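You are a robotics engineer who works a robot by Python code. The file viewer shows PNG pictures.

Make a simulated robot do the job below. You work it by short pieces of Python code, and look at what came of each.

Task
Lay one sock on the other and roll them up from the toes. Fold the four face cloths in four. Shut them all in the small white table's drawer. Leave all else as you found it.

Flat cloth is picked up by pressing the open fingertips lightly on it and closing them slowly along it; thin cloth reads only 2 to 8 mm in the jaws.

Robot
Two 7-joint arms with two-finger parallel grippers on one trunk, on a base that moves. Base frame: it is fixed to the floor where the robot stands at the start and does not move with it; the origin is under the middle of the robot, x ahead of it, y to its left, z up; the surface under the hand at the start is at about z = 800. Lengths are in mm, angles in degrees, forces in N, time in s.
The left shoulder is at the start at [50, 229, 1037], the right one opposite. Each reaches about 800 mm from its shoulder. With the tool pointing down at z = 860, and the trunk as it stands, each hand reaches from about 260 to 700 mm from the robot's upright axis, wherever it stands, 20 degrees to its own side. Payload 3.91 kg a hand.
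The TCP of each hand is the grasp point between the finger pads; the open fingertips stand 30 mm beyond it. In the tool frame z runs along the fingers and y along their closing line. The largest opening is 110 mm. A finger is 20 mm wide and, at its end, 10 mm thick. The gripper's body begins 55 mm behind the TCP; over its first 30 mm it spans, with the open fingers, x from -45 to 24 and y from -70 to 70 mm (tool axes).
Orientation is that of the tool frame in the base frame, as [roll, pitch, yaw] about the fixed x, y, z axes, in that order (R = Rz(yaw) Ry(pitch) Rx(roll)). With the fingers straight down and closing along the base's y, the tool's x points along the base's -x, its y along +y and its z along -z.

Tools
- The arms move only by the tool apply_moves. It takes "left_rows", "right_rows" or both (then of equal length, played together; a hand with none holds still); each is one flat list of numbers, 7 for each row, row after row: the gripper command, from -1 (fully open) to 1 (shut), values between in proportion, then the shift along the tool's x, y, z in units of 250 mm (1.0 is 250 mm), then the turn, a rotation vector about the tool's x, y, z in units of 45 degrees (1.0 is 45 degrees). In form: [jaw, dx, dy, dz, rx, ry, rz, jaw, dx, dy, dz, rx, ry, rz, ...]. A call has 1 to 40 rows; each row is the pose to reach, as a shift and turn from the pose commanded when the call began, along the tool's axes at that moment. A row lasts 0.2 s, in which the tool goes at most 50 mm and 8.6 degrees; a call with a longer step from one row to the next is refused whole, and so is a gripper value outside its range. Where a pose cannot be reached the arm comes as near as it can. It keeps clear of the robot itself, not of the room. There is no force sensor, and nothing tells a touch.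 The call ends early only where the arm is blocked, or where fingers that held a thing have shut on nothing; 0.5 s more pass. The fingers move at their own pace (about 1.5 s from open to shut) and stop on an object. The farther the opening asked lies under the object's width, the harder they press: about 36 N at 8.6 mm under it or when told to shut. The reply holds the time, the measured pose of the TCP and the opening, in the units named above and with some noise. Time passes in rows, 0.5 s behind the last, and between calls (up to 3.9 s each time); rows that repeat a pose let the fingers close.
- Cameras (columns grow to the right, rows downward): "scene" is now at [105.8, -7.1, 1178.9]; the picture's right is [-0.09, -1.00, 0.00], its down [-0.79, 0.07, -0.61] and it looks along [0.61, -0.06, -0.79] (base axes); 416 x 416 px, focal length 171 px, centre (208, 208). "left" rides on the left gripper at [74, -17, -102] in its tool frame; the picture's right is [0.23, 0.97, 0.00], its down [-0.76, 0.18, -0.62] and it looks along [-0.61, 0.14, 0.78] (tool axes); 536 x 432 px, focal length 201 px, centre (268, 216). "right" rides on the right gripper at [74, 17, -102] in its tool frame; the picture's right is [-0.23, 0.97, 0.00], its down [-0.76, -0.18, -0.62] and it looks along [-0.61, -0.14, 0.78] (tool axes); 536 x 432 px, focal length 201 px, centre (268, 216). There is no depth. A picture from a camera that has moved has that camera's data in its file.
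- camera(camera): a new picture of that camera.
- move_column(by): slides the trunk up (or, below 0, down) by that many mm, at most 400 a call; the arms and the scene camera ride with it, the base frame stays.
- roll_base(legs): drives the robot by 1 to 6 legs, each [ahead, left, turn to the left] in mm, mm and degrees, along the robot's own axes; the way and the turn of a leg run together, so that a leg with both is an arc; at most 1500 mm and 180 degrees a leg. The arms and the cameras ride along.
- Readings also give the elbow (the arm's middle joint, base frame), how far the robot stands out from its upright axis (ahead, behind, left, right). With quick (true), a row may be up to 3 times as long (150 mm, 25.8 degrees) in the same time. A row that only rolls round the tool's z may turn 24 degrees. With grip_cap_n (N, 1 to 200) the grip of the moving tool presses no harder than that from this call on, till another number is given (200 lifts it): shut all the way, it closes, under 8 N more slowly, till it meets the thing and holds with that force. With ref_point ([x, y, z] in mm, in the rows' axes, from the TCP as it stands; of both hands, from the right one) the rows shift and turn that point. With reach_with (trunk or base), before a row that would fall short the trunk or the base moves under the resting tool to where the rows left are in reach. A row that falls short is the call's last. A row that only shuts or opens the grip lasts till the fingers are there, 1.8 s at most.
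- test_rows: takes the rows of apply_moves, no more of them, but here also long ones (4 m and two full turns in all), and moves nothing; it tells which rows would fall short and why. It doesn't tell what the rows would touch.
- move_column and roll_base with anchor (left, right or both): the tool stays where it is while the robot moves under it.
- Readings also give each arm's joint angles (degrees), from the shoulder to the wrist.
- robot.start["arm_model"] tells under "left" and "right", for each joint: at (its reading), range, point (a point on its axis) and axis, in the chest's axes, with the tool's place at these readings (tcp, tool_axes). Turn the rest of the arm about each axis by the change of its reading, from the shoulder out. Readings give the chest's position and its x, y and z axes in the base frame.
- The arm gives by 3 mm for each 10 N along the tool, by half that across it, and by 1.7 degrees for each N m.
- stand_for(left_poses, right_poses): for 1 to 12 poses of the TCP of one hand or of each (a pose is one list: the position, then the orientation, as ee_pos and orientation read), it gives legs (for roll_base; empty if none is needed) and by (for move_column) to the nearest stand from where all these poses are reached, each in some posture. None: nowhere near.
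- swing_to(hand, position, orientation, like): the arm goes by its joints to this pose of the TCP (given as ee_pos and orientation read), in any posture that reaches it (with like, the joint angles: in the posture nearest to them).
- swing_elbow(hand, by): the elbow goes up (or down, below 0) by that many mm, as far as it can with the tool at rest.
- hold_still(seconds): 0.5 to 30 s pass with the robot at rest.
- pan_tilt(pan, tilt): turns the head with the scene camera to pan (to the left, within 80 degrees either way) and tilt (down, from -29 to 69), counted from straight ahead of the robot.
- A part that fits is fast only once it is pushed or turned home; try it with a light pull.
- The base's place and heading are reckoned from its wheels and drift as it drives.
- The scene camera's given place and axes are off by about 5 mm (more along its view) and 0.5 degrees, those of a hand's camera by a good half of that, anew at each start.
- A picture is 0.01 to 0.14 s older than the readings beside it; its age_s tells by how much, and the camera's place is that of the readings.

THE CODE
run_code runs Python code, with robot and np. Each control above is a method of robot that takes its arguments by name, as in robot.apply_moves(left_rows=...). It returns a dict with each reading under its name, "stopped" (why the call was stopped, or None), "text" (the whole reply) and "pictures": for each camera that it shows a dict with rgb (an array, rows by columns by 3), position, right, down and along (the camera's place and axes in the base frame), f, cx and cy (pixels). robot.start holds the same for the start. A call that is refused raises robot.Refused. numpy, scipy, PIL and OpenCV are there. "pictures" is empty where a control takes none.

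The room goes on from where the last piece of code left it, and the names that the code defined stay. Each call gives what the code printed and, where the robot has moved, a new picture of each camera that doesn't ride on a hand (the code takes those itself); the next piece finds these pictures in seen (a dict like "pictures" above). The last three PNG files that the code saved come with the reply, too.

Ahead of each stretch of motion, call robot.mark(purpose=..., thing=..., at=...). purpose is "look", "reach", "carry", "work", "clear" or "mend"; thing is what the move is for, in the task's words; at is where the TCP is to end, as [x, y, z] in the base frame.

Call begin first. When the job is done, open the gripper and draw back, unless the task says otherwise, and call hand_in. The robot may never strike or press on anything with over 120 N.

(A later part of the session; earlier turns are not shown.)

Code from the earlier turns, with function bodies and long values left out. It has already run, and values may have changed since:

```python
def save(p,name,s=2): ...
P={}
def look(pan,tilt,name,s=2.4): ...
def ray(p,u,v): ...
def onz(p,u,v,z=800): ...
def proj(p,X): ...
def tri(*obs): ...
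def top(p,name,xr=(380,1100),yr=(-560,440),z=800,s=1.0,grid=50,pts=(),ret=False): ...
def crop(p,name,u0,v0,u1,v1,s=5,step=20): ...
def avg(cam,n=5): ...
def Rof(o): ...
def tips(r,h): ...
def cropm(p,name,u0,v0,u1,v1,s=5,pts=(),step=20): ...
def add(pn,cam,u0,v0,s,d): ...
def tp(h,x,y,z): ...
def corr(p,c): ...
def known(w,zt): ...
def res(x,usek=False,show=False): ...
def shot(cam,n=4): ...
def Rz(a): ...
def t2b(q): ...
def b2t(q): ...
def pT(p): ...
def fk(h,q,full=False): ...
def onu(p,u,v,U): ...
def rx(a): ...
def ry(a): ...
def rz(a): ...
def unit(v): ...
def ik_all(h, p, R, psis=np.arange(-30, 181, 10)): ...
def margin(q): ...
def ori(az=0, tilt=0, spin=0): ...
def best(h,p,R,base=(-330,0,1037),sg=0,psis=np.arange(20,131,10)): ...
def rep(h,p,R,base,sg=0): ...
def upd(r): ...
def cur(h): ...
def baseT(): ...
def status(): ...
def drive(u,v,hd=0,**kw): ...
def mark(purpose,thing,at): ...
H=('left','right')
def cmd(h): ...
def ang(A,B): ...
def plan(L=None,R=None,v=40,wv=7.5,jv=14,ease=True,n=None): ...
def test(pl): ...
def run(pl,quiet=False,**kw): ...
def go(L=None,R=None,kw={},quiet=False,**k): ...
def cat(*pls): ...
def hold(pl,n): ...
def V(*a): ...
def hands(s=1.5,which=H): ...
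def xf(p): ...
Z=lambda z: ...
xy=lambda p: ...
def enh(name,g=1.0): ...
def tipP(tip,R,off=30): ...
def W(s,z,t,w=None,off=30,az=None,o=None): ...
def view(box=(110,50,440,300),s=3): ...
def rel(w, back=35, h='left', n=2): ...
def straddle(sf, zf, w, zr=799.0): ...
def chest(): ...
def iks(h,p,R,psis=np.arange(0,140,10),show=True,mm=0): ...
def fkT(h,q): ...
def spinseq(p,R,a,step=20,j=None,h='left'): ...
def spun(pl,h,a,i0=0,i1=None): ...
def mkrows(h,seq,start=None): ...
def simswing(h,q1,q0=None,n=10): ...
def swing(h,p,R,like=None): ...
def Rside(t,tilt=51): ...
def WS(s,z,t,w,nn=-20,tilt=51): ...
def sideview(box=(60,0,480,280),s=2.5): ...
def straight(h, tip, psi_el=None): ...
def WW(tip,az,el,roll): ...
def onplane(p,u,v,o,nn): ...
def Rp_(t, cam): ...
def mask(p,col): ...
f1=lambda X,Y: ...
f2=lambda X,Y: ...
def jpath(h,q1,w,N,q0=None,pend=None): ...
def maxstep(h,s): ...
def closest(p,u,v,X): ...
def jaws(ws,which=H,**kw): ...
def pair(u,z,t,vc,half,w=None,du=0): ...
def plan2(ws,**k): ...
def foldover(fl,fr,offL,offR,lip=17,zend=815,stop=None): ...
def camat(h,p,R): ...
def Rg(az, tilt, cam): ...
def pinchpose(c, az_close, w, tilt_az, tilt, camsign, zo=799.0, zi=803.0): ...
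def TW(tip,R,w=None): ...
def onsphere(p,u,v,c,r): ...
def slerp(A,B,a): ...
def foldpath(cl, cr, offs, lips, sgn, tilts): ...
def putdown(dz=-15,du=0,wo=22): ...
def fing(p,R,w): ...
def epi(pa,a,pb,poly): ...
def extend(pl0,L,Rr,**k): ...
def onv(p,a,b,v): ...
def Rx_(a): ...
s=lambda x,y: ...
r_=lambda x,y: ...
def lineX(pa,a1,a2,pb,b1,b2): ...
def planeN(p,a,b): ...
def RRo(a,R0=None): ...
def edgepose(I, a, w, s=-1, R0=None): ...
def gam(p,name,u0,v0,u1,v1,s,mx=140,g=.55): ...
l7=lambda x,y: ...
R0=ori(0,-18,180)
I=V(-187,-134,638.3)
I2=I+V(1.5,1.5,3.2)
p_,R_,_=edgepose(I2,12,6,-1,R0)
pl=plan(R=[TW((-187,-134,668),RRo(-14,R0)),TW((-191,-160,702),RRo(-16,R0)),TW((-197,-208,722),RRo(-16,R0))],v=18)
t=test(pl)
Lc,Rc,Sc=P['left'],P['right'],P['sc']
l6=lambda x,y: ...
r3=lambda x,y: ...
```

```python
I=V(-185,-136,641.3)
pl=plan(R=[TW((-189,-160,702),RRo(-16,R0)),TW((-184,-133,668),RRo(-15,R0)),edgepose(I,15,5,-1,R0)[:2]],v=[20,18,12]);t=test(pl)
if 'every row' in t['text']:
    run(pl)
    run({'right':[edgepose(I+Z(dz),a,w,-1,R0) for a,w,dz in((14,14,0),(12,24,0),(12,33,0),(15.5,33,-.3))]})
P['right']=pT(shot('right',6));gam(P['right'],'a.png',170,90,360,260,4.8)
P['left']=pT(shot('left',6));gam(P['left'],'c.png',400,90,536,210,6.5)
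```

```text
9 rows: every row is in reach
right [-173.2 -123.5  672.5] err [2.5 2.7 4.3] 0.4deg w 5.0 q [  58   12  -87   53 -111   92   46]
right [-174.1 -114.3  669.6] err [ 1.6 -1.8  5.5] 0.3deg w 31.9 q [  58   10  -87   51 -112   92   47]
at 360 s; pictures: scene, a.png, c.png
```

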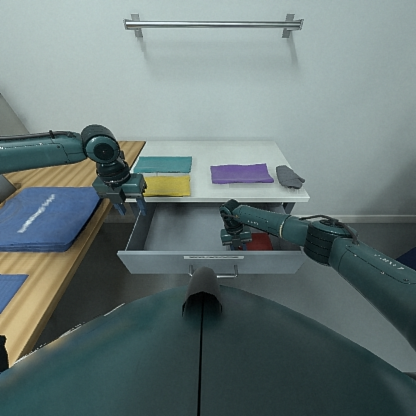

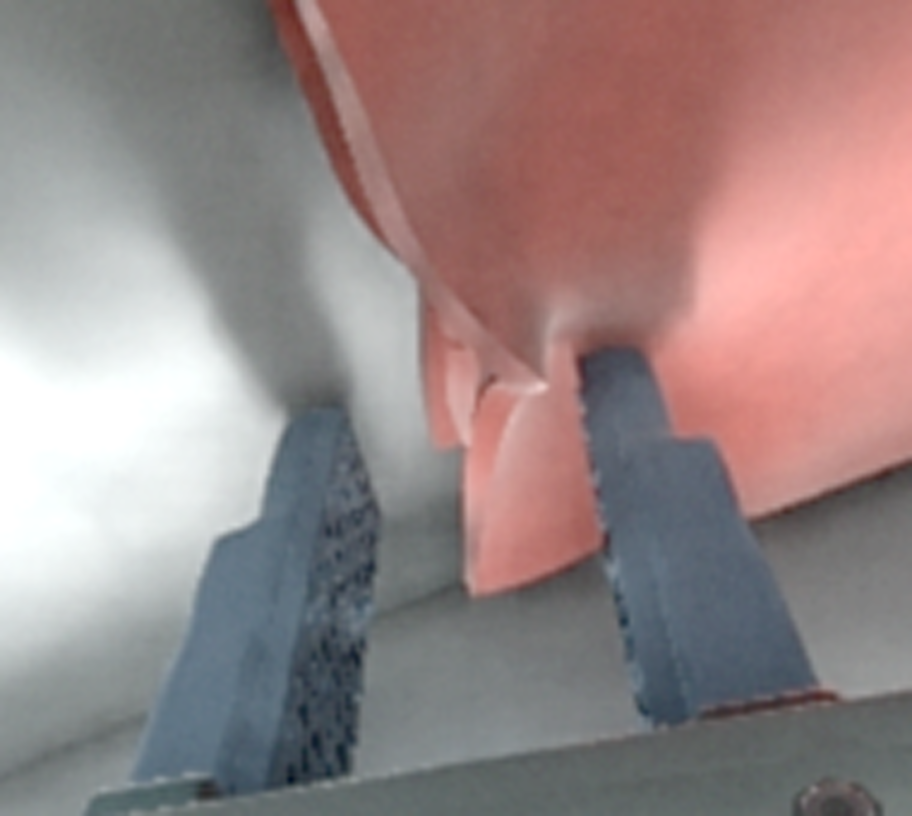

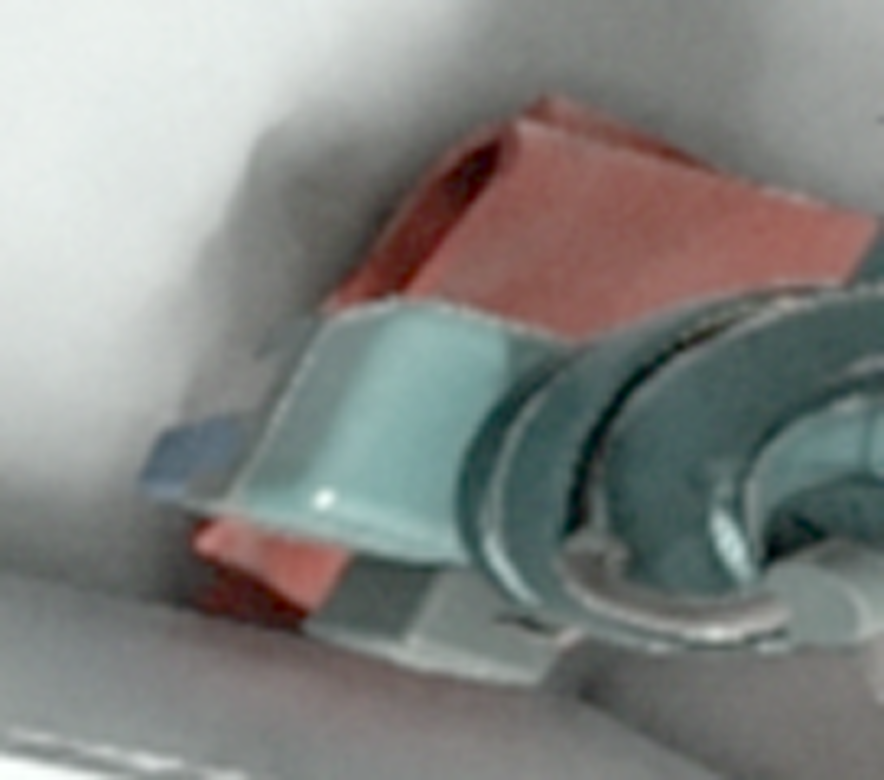

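```python
I2=I+V(1,0,3.3)
p_,R_,_=edgepose(I2,24,8,-1,R0)
run({'right':[edgepose(I2,a,w,-1,R0) for a,w in((18,27),(21,22),(24,17),(24,12))]+[(p_,R_,0),(p_,R_,0)]})
P['right']=pT(shot('right',6));gam(P['right'],'a.png',170,90,360,260,4.8)
P['left']=pT(shot('left',6));gam(P['left'],'c.png',400,90,536,210,6.5)
```

```text
right [-173.5 -119.3  670.7] err [1.3 1.5 1.7] 0.3deg w 6.7 q [  59    6  -91   46 -114   96   49]
at 361 s; pictures: scene, a.png, c.png
```

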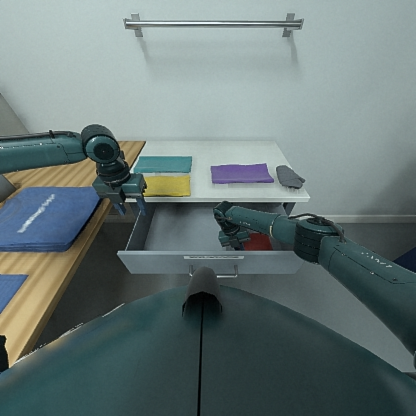

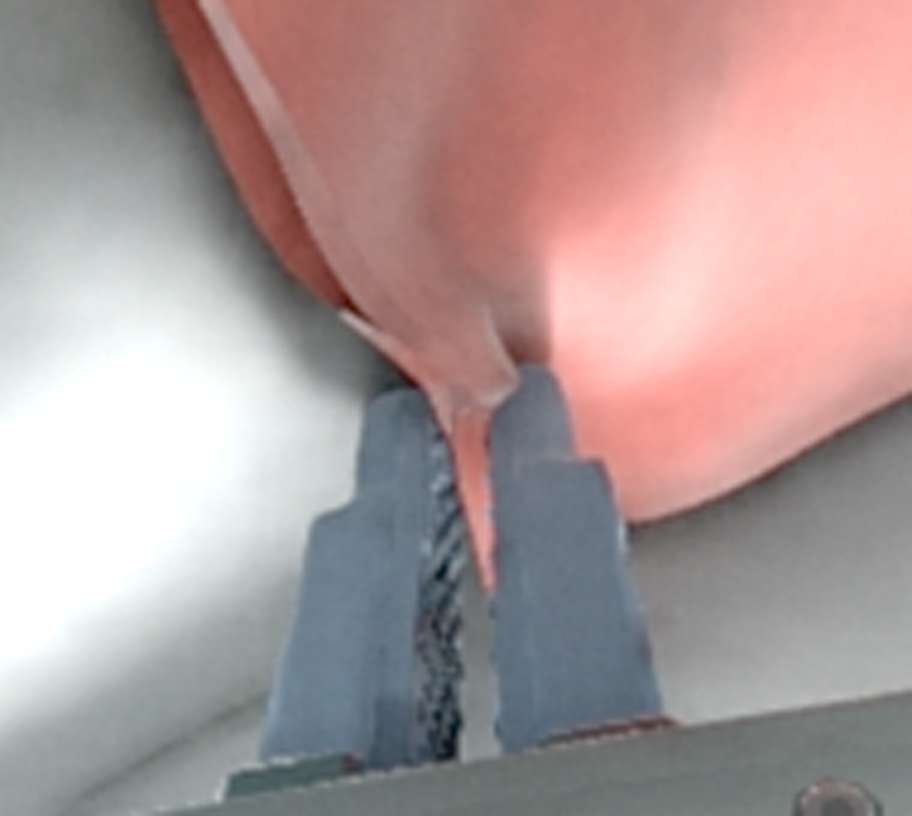

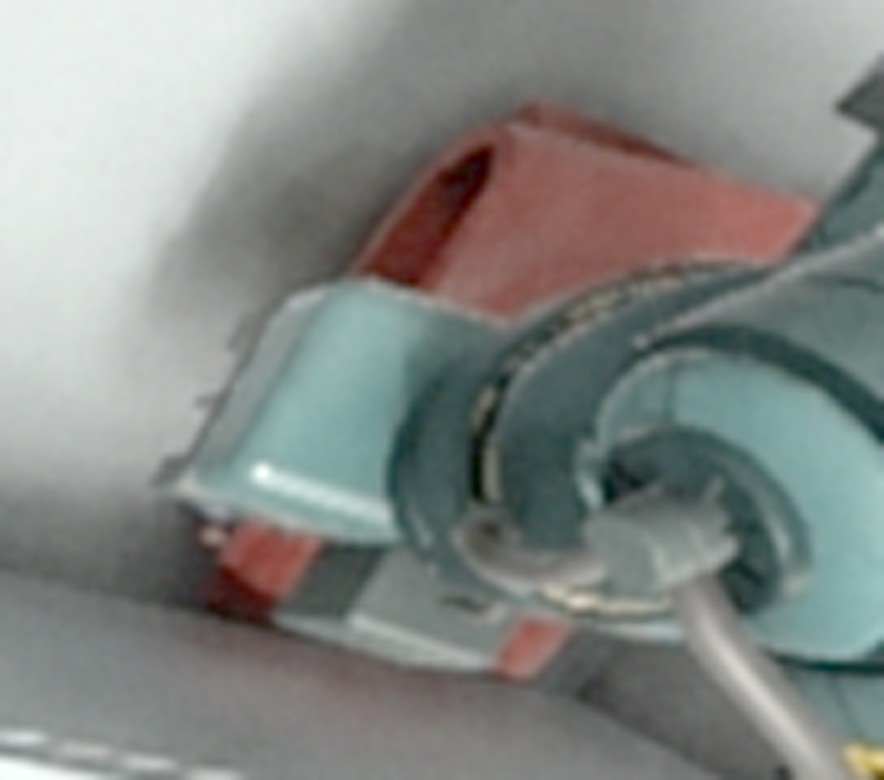

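```python
pl=plan(R=[TW((-186,-136,666),RRo(-22,R0)),TW((-195,-158,692),RRo(-20,R0)),TW((-206,-185,700),RRo(-20,R0))],v=16);t=test(pl)
if 'every row' in t['text']: run(pl)
P['right']=pT(shot('right',4));gam(P['right'],'a.png',100,20,400,270,3.2,160,.65)
P['left']=pT(shot('left',6));gam(P['left'],'c.png',400,90,536,210,6.5)
```

```text
7 rows: every row is in reach
right [-195.6 -174.9  726.7] err [ 1.2  0.3 -0.1] 0.1deg w 6.2 q [  62   25  -87   73 -110  101   54]
at 363 s; pictures: scene, a.png, c.png
```

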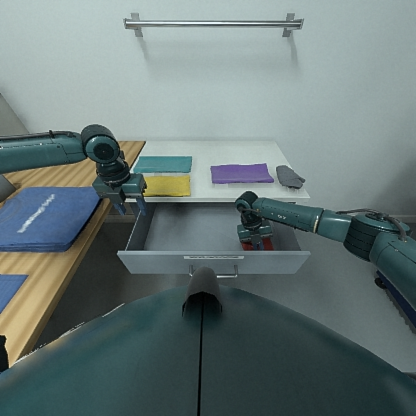

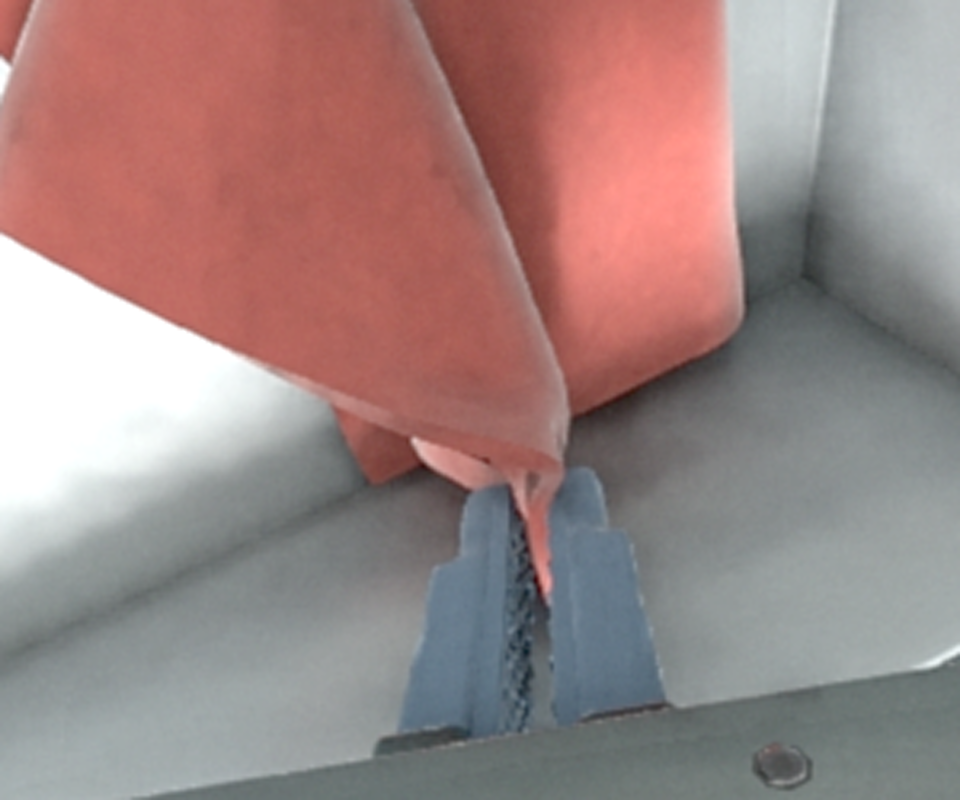

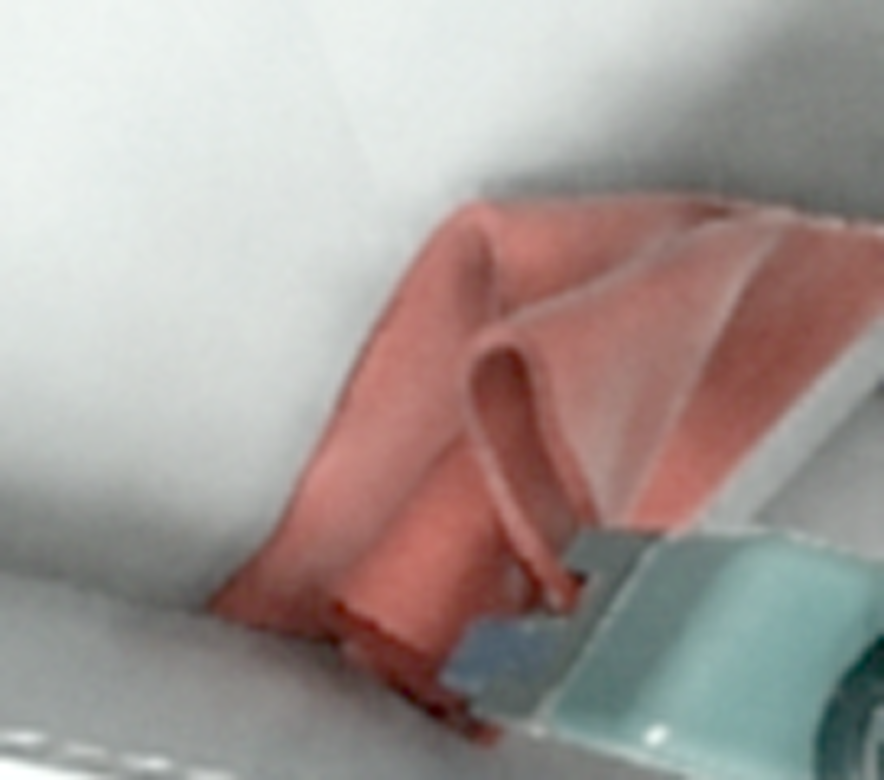

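```python
Lc,Rc=P['left'],P['right']
c4,e=tri((Lc,*l6(208,610)),(Rc,*r3(375,483)));print(c4,e)
tu,tv=-203.5,c4[1]-19
pl=plan(R=[TW((tu,tv+2,678),RRo(-24,R0)),TW((tu,tv+2,660),RRo(-27,R0)),TW((tu,tv,651),RRo(-28,R0))],v=12);t=test(pl)
if 'every row' in t['text']: run(pl)
P['right']=pT(shot('right',4));gam(P['right'],'a.png',100,20,400,270,3.2,160,.65)
P['left']=pT(shot('left',6));gam(P['left'],'c.png',400,90,536,210,6.5)
```

```text
[-228.1 -152.6  628. ] [2.1, 2.1]
6 rows: every row is in reach
right [-193.5 -158.1  679.3] err [0.7 0.1 3.1] 0.3deg w 5.9 q [  59   14  -92   58 -115  100   54]
at 364 s; pictures: scene, a.png, c.png
```

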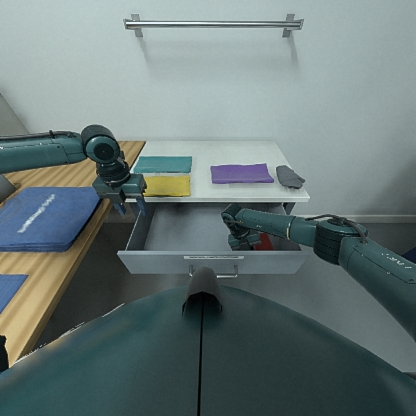

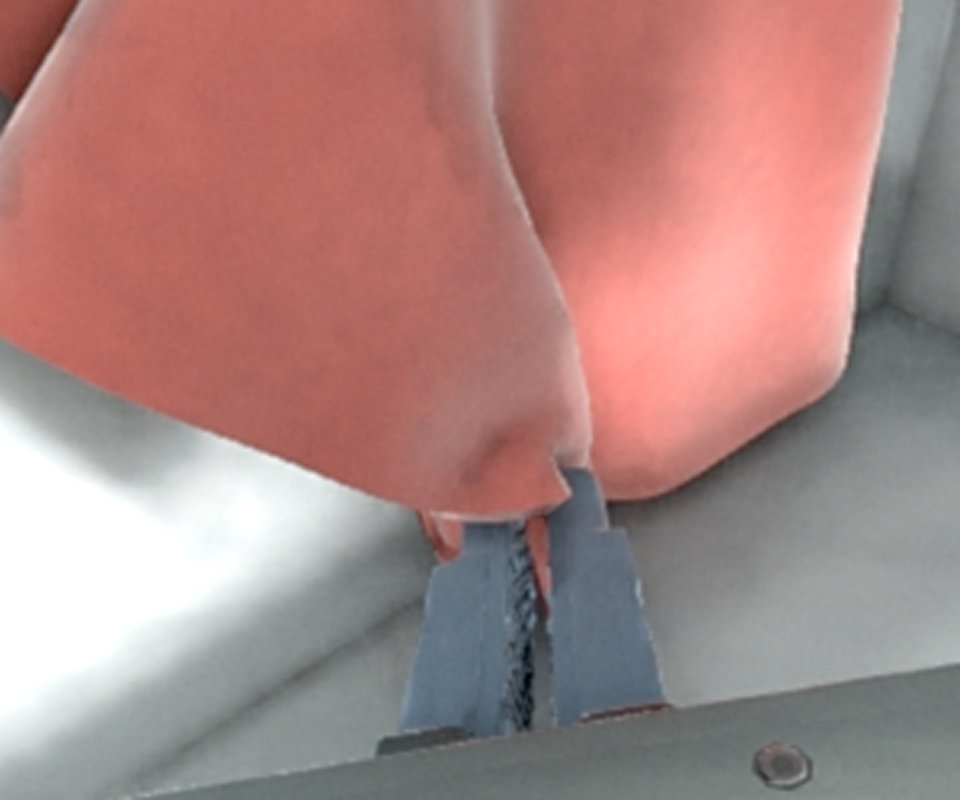

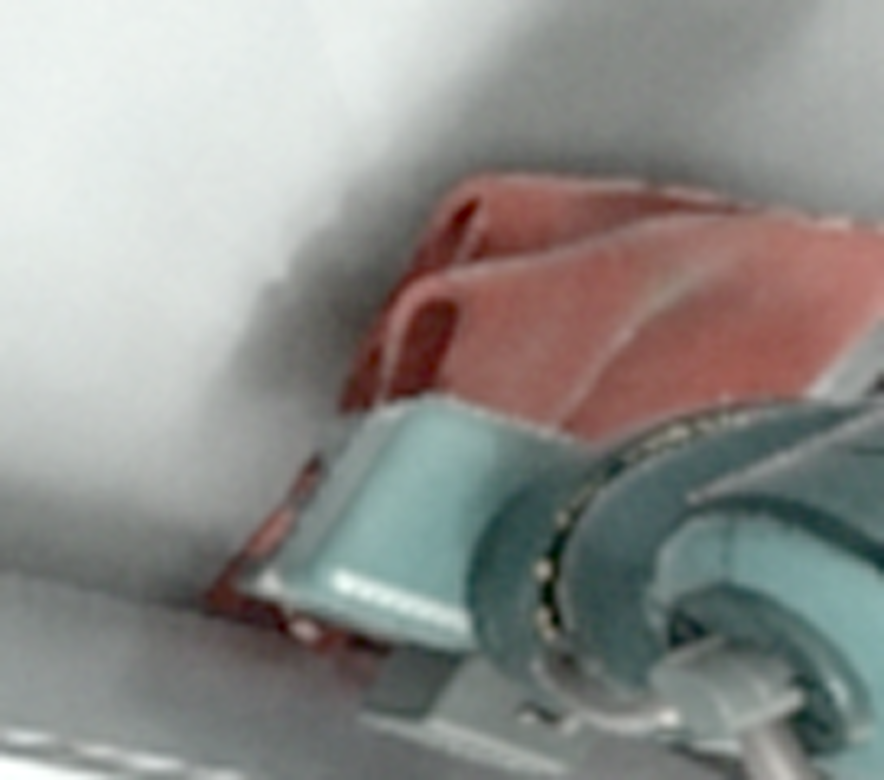

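```python
I=V(tu+1,tv-3,657)
seq=[edgepose(I,26,15,-1,R0),edgepose(I+Z(2),22,26,-1,R0),edgepose(I+Z(3),20,30,-1,R0),edgepose(I+V(3,3,16),18,30,-1,R0),edgepose(I+V(14,4,40),13,30,-1,ori(0,-13,180)),edgepose(I+V(30,4,66),8,30,-1,ori(0,-7,180)),edgepose(I+V(42,4,84),3,30,-1,ori(0,-2,180))]
mark('clear','red face cloth',seq[-1][0]);run({'right':seq})
P['right']=pT(shot('right',4));gam(P['right'],'a.png',130,0,500,270,2.7,160,.65);top(P['right'],'b.png',(-240,-40),(-330,-90),645,4,20)
P['left']=pT(shot('left',6));gam(P['left'],'c.png',400,90,536,210,6.5)
```

```text
right [-158.2 -153.5  769.9] err [ 1.2  0.5 -0.3] 0.1deg w 30.0 q [  63   34  -81   87 -112   87   53]
at 366 s; pictures: scene, a.png, b.png, c.png
```

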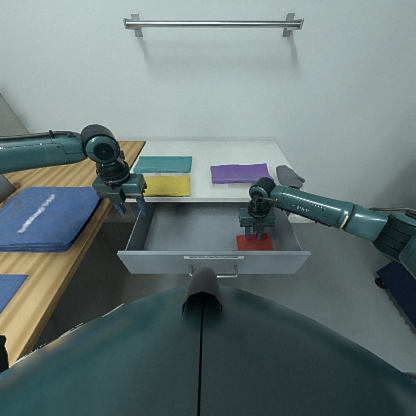

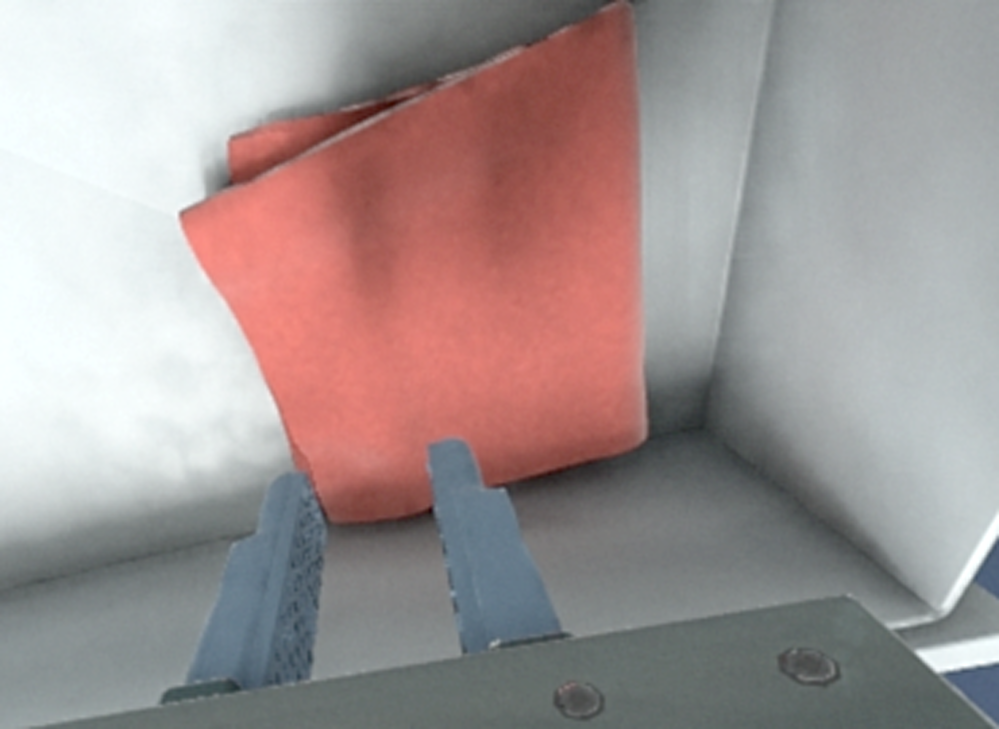

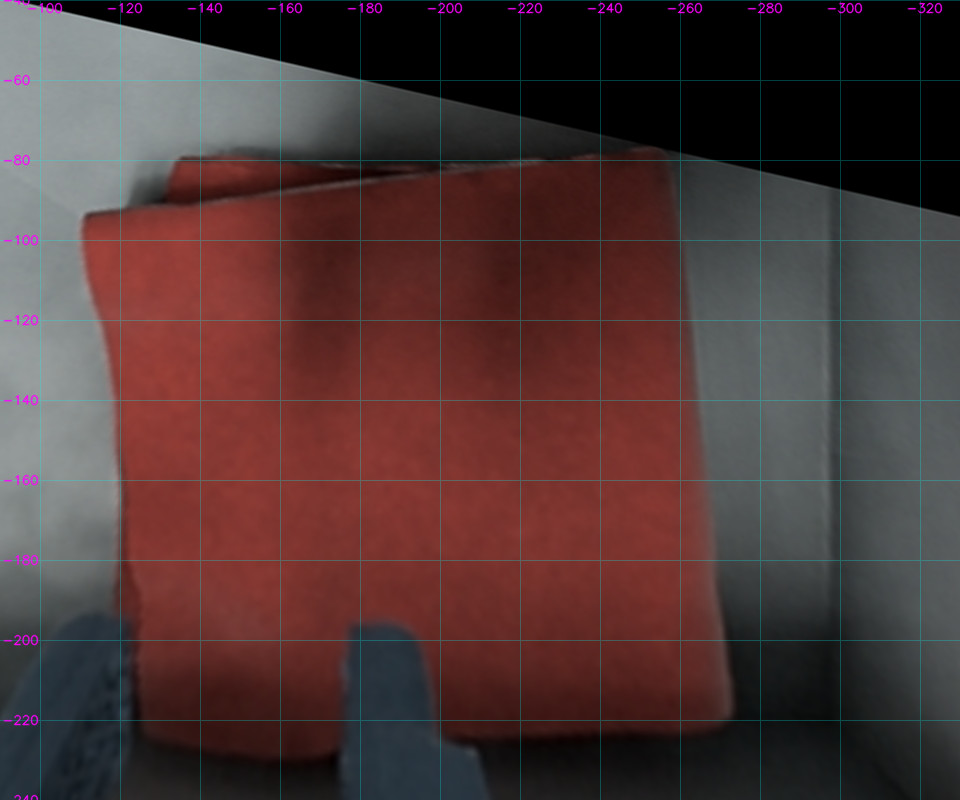

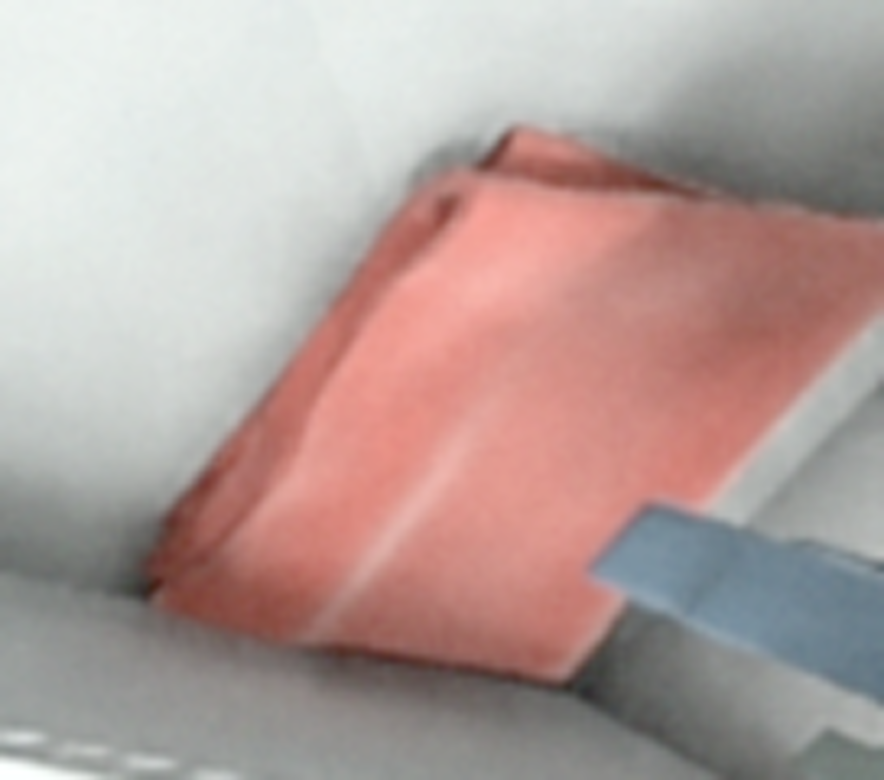

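```python
def sl(u,t,dz=0,w=60): return TW((u,-204,641+10*abs(np.sin(np.radians(t)))+dz),ori(0,t,180),w)
pl=plan(R=[sl(-184,-8,25),sl(-186,-8)],v=[28,10])
pl2=extend(pl,None,[sl(-150,0),sl(-110,10),sl(-70,22),sl(-32,33)],v=18)
t=test(cat(pl,pl2))
if 'every row' in t['text']:
    mark('work','red face cloth',pl2['right'][-1][0]);run(pl)
    if 1<cur('right')[0][2]-cmd('right')[0][2]<6: run(pl2)
P['right']=pT(shot('right',4));gam(P['right'],'a.png',0,0,536,300,1.8,160,.65)
P['sc']=pT(shot('scene',8));crop(P['sc'],'b.png',200,180,320,270,8,10);enh('b.png',.5)
P['left']=pT(shot('left',6));gam(P['left'],'c.png',380,0,536,210,4)
```

```text
20 rows: every row is in reach
right [-180.  -203.6  675.2] err [1.8 0.4 3.1] 0.1deg w 59.6 q [  54   36  -82   76 -110   77   40]
Traceback (most recent call last):
  File "code183", line 7, in <module>
    if 1<cur('right')[0][2]-cmd('right')[0][2]<6: run(pl2)
                                                  ~~~^^^^^
  File "code15", line 51, in run
    r=upd(robot.apply_moves(**{h+'_rows':mkrows(h,s) for h,s in part.items()},**kw))
          ~~~~~~~~~~~~~~~~~^^^^^^^^^^^^^^^^^^^^^^^^^^^^^^^^^^^^^^^^^^^^^^^^^^^^^^^^
Refused: row 1 steps farther than a row can; nothing moved
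at 368 s; pictures: scene
```

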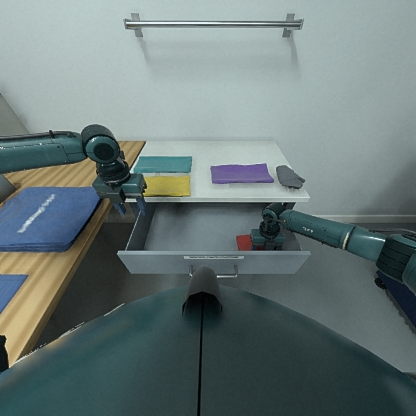

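```python
print(cmd('right')[0],[ (a[0].round(1),round(a[2])) for a in pl2['right'][:3]],len(pl['right']),len(pl2['right']))
print(np.round(mkrows('right',pl2['right'][:2]),3))
```

```text
[-181.8 -204.   672.1] [(array([-158.2, -160.4,  756.1]), 60), (array([-157.8, -173.1,  731.1]), 60), (array([-157.1, -184. ,  709.7]), 60)] 7 13
[-0.1  0.  -0.2 -0.3 -0.1  0.1  0.  -0.1  0.1 -0.1 -0.2 -0.1  0.1  0. ]
at 368 s; pictures: none, as the robot has not moved
```

```python
pl2=plan(R=[sl(-150,0,.7),sl(-110,10,.7),sl(-70,22,.7),sl(-32,33,.7)],v=18)
t=test(pl2)
if 'every row' in t['text']: run(pl2)
P['right']=pT(shot('right',4));gam(P['right'],'a.png',0,0,536,300,1.8,160,.65)
P['sc']=pT(shot('scene',8));crop(P['sc'],'b.png',200,180,320,270,8,10);enh('b.png',.5)
P['left']=pT(shot('left',6));gam(P['left'],'c.png',380,0,536,210,4)
```

```text
9 rows: every row is in reach
right [ -47.6 -202.8  675.4] err [0.8 1.2 3.1] 0.4deg w 59.6 q [  51   33  -80   70 -146   45   55]
at 370 s; pictures: scene, a.png, b.png, c.png
```

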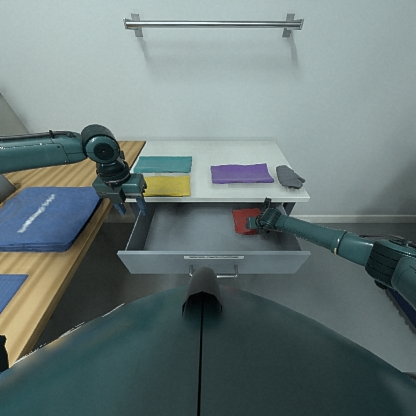

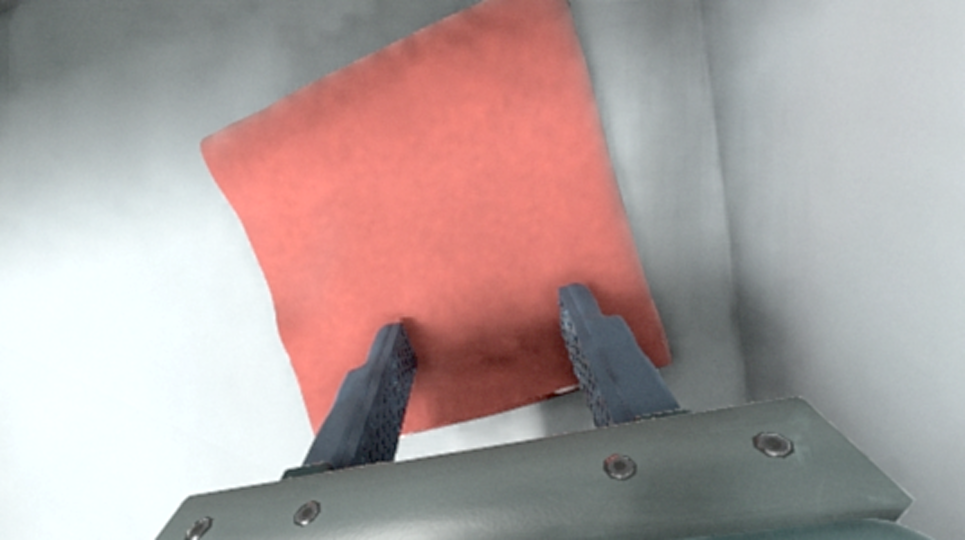

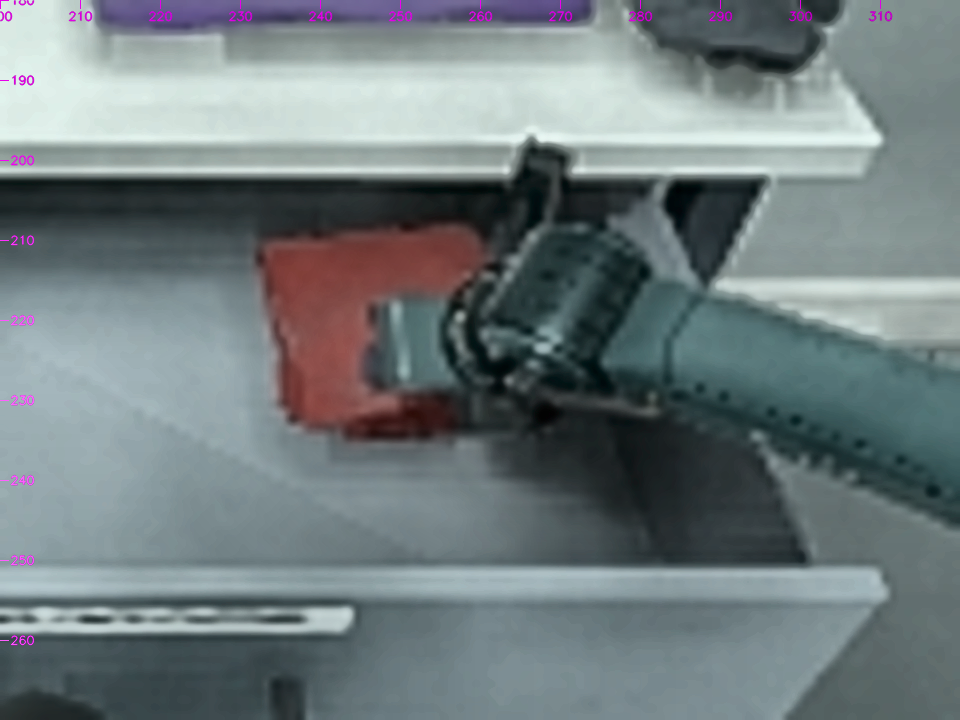

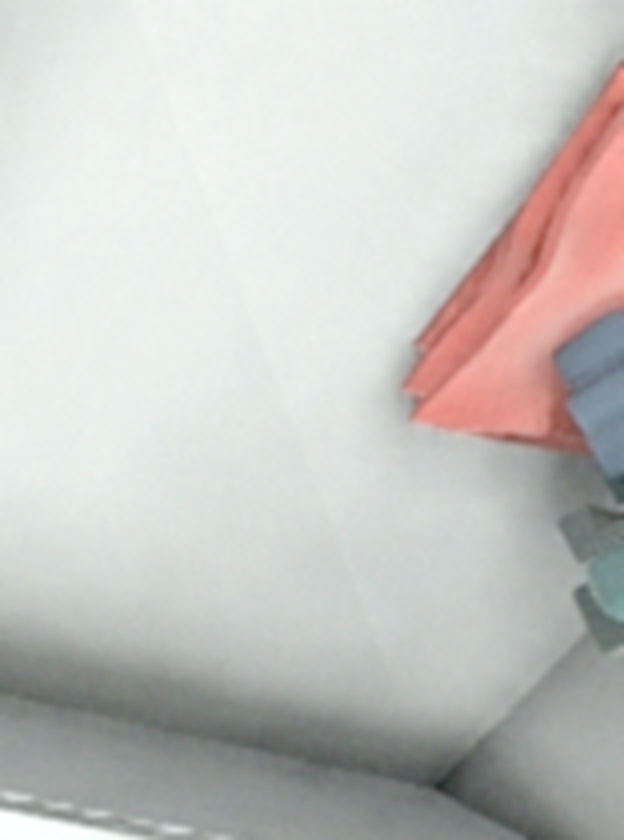

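```python
p,R=cmd('right')
pl=plan(R=[(p+V(-12,0,26),R,56),TW((-85,-225,760),ori(0,15,180),44),TW((-66,-280,900),ori(0,2,180),34)],v=[25,40,40]);t=test(pl)
if 'every row' in t['text']:
    mark('clear','red face cloth',pl['right'][-1][0]);run(pl)
    P['sc']=pT(shot('scene',8));top(P['sc'],'b.png',(-120,130),(-330,-60),642,3,20);enh('b.png',.4)
    mark('reach','purple face cloth',[160,-262,836])
    CMD={h:None for h in H};r=drive(-420,35);print(r['text'][:300]);status()
    hands(1.5)
```

```text
9 rows: every row is in reach
right [ -66.7 -280.   929.7] err [ 0.3  0.  -0.3] 0.2deg w 33.6 q [  79   41  -72   71 -102   96   28]
t: 380.1
left_ee_pos: [500.9, 195.1, 924.8]
left_orientation: [-179.9, -4.0, 10.6]
left_width: 52.6
left_joint angles: [99.1, 50.4, -102.9, 107.5, 90.4, -80.6, -123.4]
left_elbow: [264.9, 391.1, 1150.9]
right_ee_pos: [710.9, -291.6, 929.9]
right_orientation: [-179.8, -2.1, 10.6]
right_width: 33.6
ri
left [ 44.3 256.3 924.8] z [0.07, 0.0, -1.0] w 52.6 q [  99   50 -103  108   90  -81 -123] elb [-151.  493. 1151.]
right [ 160.2 -260.9  929.9] z [0.04, 0.0, -1.0] w 33.6 q [  79   41  -72   71 -102   96   28] elb [-119. -382. 1083.]
t 380.1 base (array([-411.1,   39. ]), np.float64(0.20000000000000107)) chest 1121.9 stopped None
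at 380 s; pictures: scene, b.png, h.png
```

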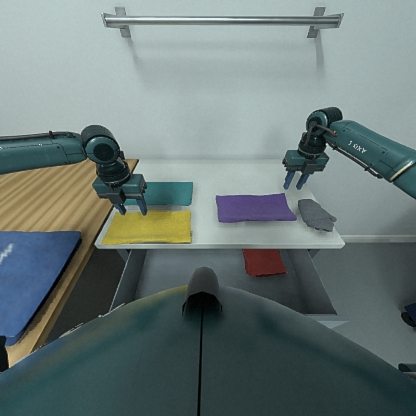

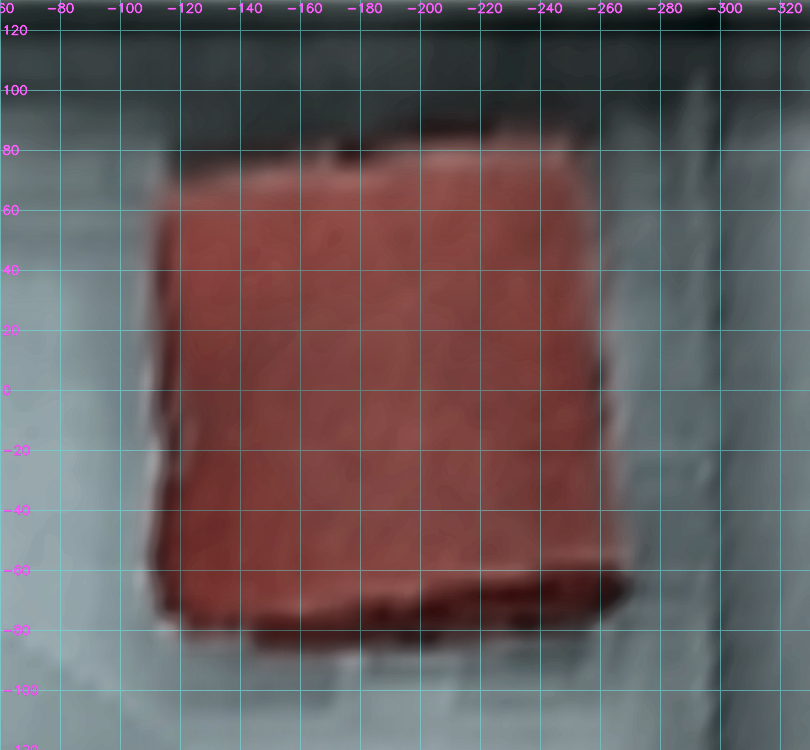

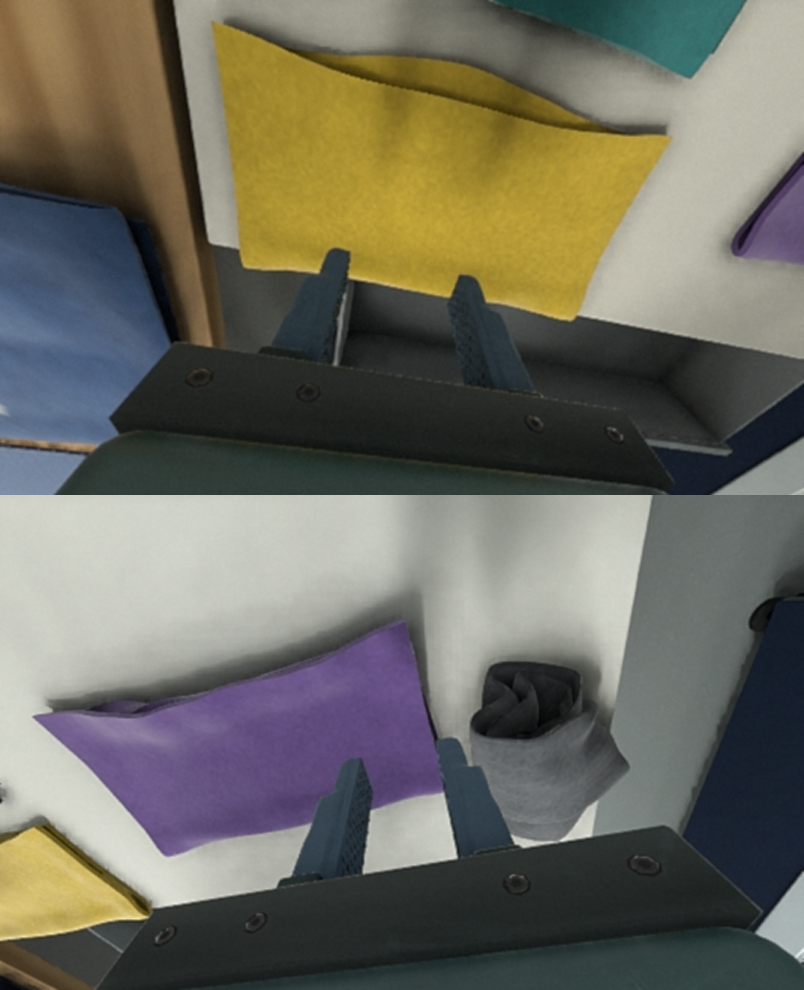

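```python
P['sc']=pT(shot('scene',8));P['right']=pT(shot('right',6));P['left']=pT(shot('left',6))
top(P['sc'],'a.png',(-60,360),(-440,440),799,1.15,50)
top(P['right'],'b.png',(20,280),(-430,-180),805,3.6,20)
Lc=P['left']
print('table corner L',onz(Lc,211/1.5,241/1.5,799))
print('drawer floor corners',onz(Lc,350/1.5,332/1.5,626),onz(Lc,661/1.5,379/1.5,626),'panel top right',onz(Lc,731/1.5,453/1.5,766))
print('scene panel',onz(P['sc'],349,322,766))
crop(P['right'],'c.png',230,70,440,240,4.5,10)
```

```text
table corner L [ -0.6 397.7 799. ]
drawer floor corners [-196.2  286.5  626. ] [-181.9 -304.8  626. ] panel top right [-198.3 -328.2  766. ]
scene panel [-209.2 -321.8  766. ]
at 380 s; pictures: a.png, b.png, c.png
```

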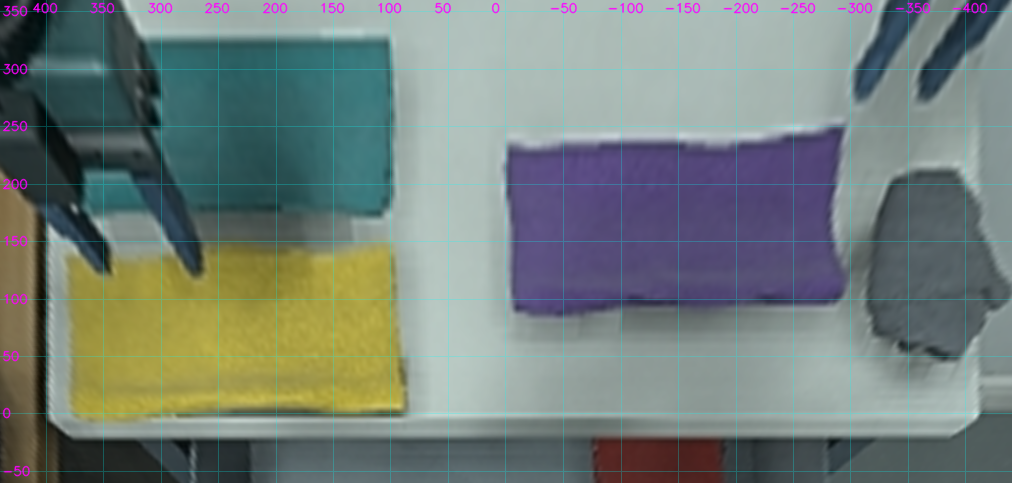

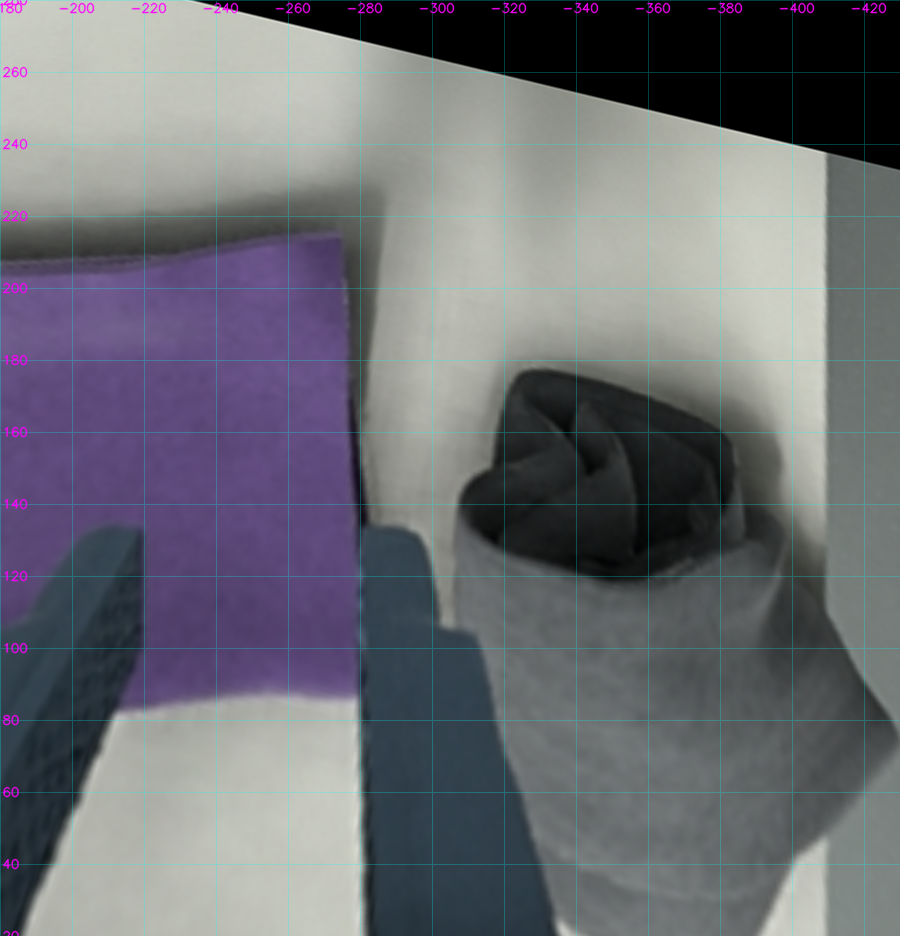

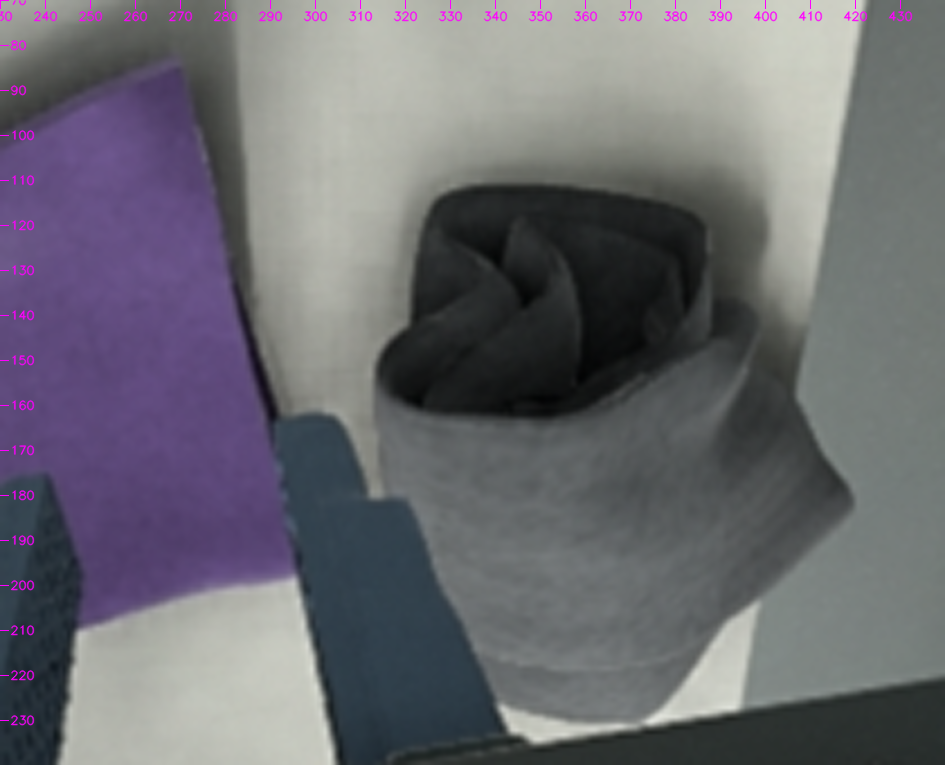

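```python
print(r['text'][-900:])
crop(P['sc'],'a.png',80,220,400,360,3,20);enh('a.png',.5)
gam(P['left'],'b.png',200,170,536,330,3,200,.6)
print('red now',onz(P['sc'],247,275,642),onz(P['sc'],287,273,642))
```

```text
t: 380.1
left_ee_pos: [500.9, 195.1, 924.8]
left_orientation: [-179.9, -4.0, 10.6]
left_width: 52.6
left_joint angles: [99.1, 50.4, -102.9, 107.5, 90.4, -80.6, -123.4]
left_elbow: [264.9, 391.1, 1150.9]
right_ee_pos: [710.9, -291.6, 929.9]
right_orientation: [-179.8, -2.1, 10.6]
right_width: 33.6
right_joint angles: [79.4, 41.2, -71.8, 70.8, -102.1, 95.9, 27.6]
right_elbow: [458.8, -462.9, 1082.9]
trunk travel left (down, up): [-342.0, 161.0]
robot x, y, heading: [93.8, -103.0, 10.9]
stands out: [670.0, 300.0, 520.0, 480.0]
chest position: [93.3, -105.1, 1121.9]
chest axes: [[0.9827, 0.1852, -0.0001], [-0.1852, 0.9827, -0.0002], [0.0, 0.0002, 1.0]]
head pan, tilt: [-0.1, 45.0]
red now [ -36.2 -113.4  642. ] [ -28.5 -265.6  642. ]
at 380 s; pictures: a.png, b.png
```

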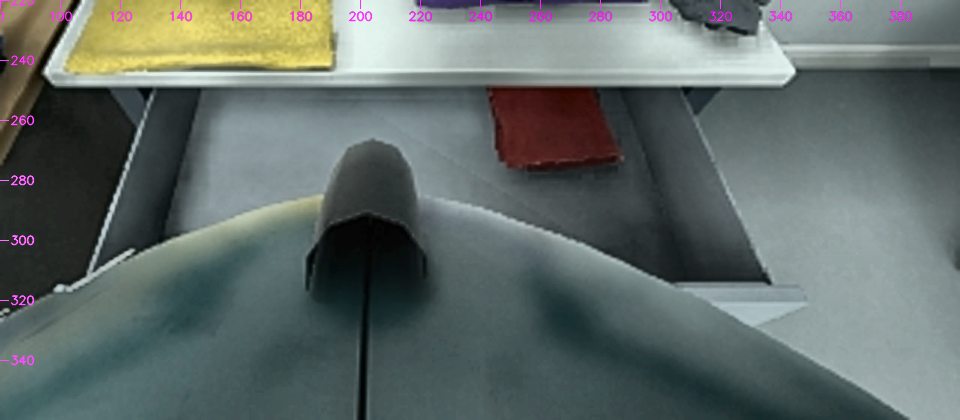

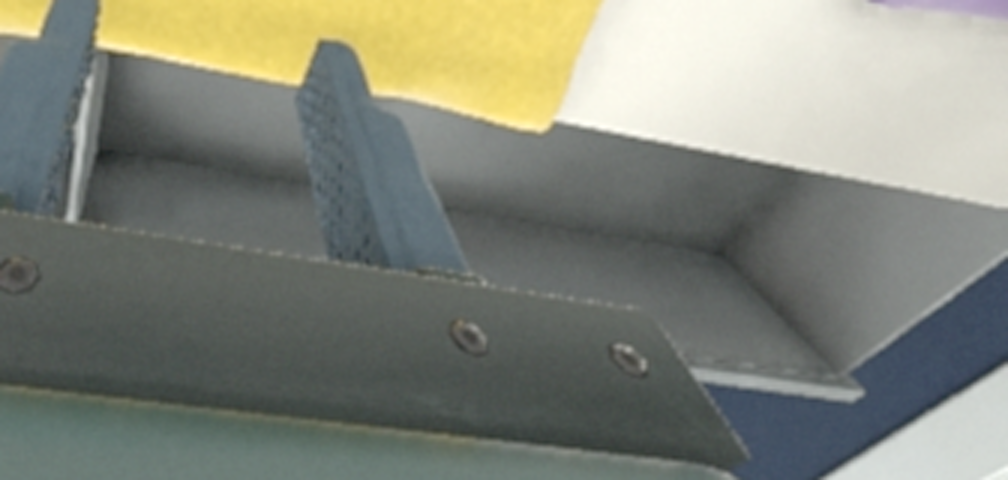

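```python
mark('mend','drawer',[140,-261,930])
CMD={h:None for h in H};r=drive(-431,39);status()
P['sc']=pT(shot('scene',8));P['right']=pT(shot('right',6));P['left']=pT(shot('left',6))
crop(P['sc'],'a.png',80,220,400,360,3,20);enh('a.png',.5)
top(P['right'],'b.png',(20,280),(-430,-180),805,3.6,20)
top(P['sc'],'c.png',(-300,60),(-440,440),766,1.15,50)
```

```text
left [ 24.8 254.9 925.2] z [0.07, 0.0, -1.0] w 52.6 q [  99   50 -103  108   90  -81 -123] elb [-170.  491. 1151.]
right [ 139.6 -262.5  929.9] z [0.04, 0.0, -1.0] w 33.6 q [  79   41  -72   71 -102   96   28] elb [-140. -383. 1083.]
t 381.2 base (array([-433.3,   36.6]), np.float64(-0.29999999999999893)) chest 1122.1 stopped None
at 381 s; pictures: scene, a.png, b.png, c.png
```

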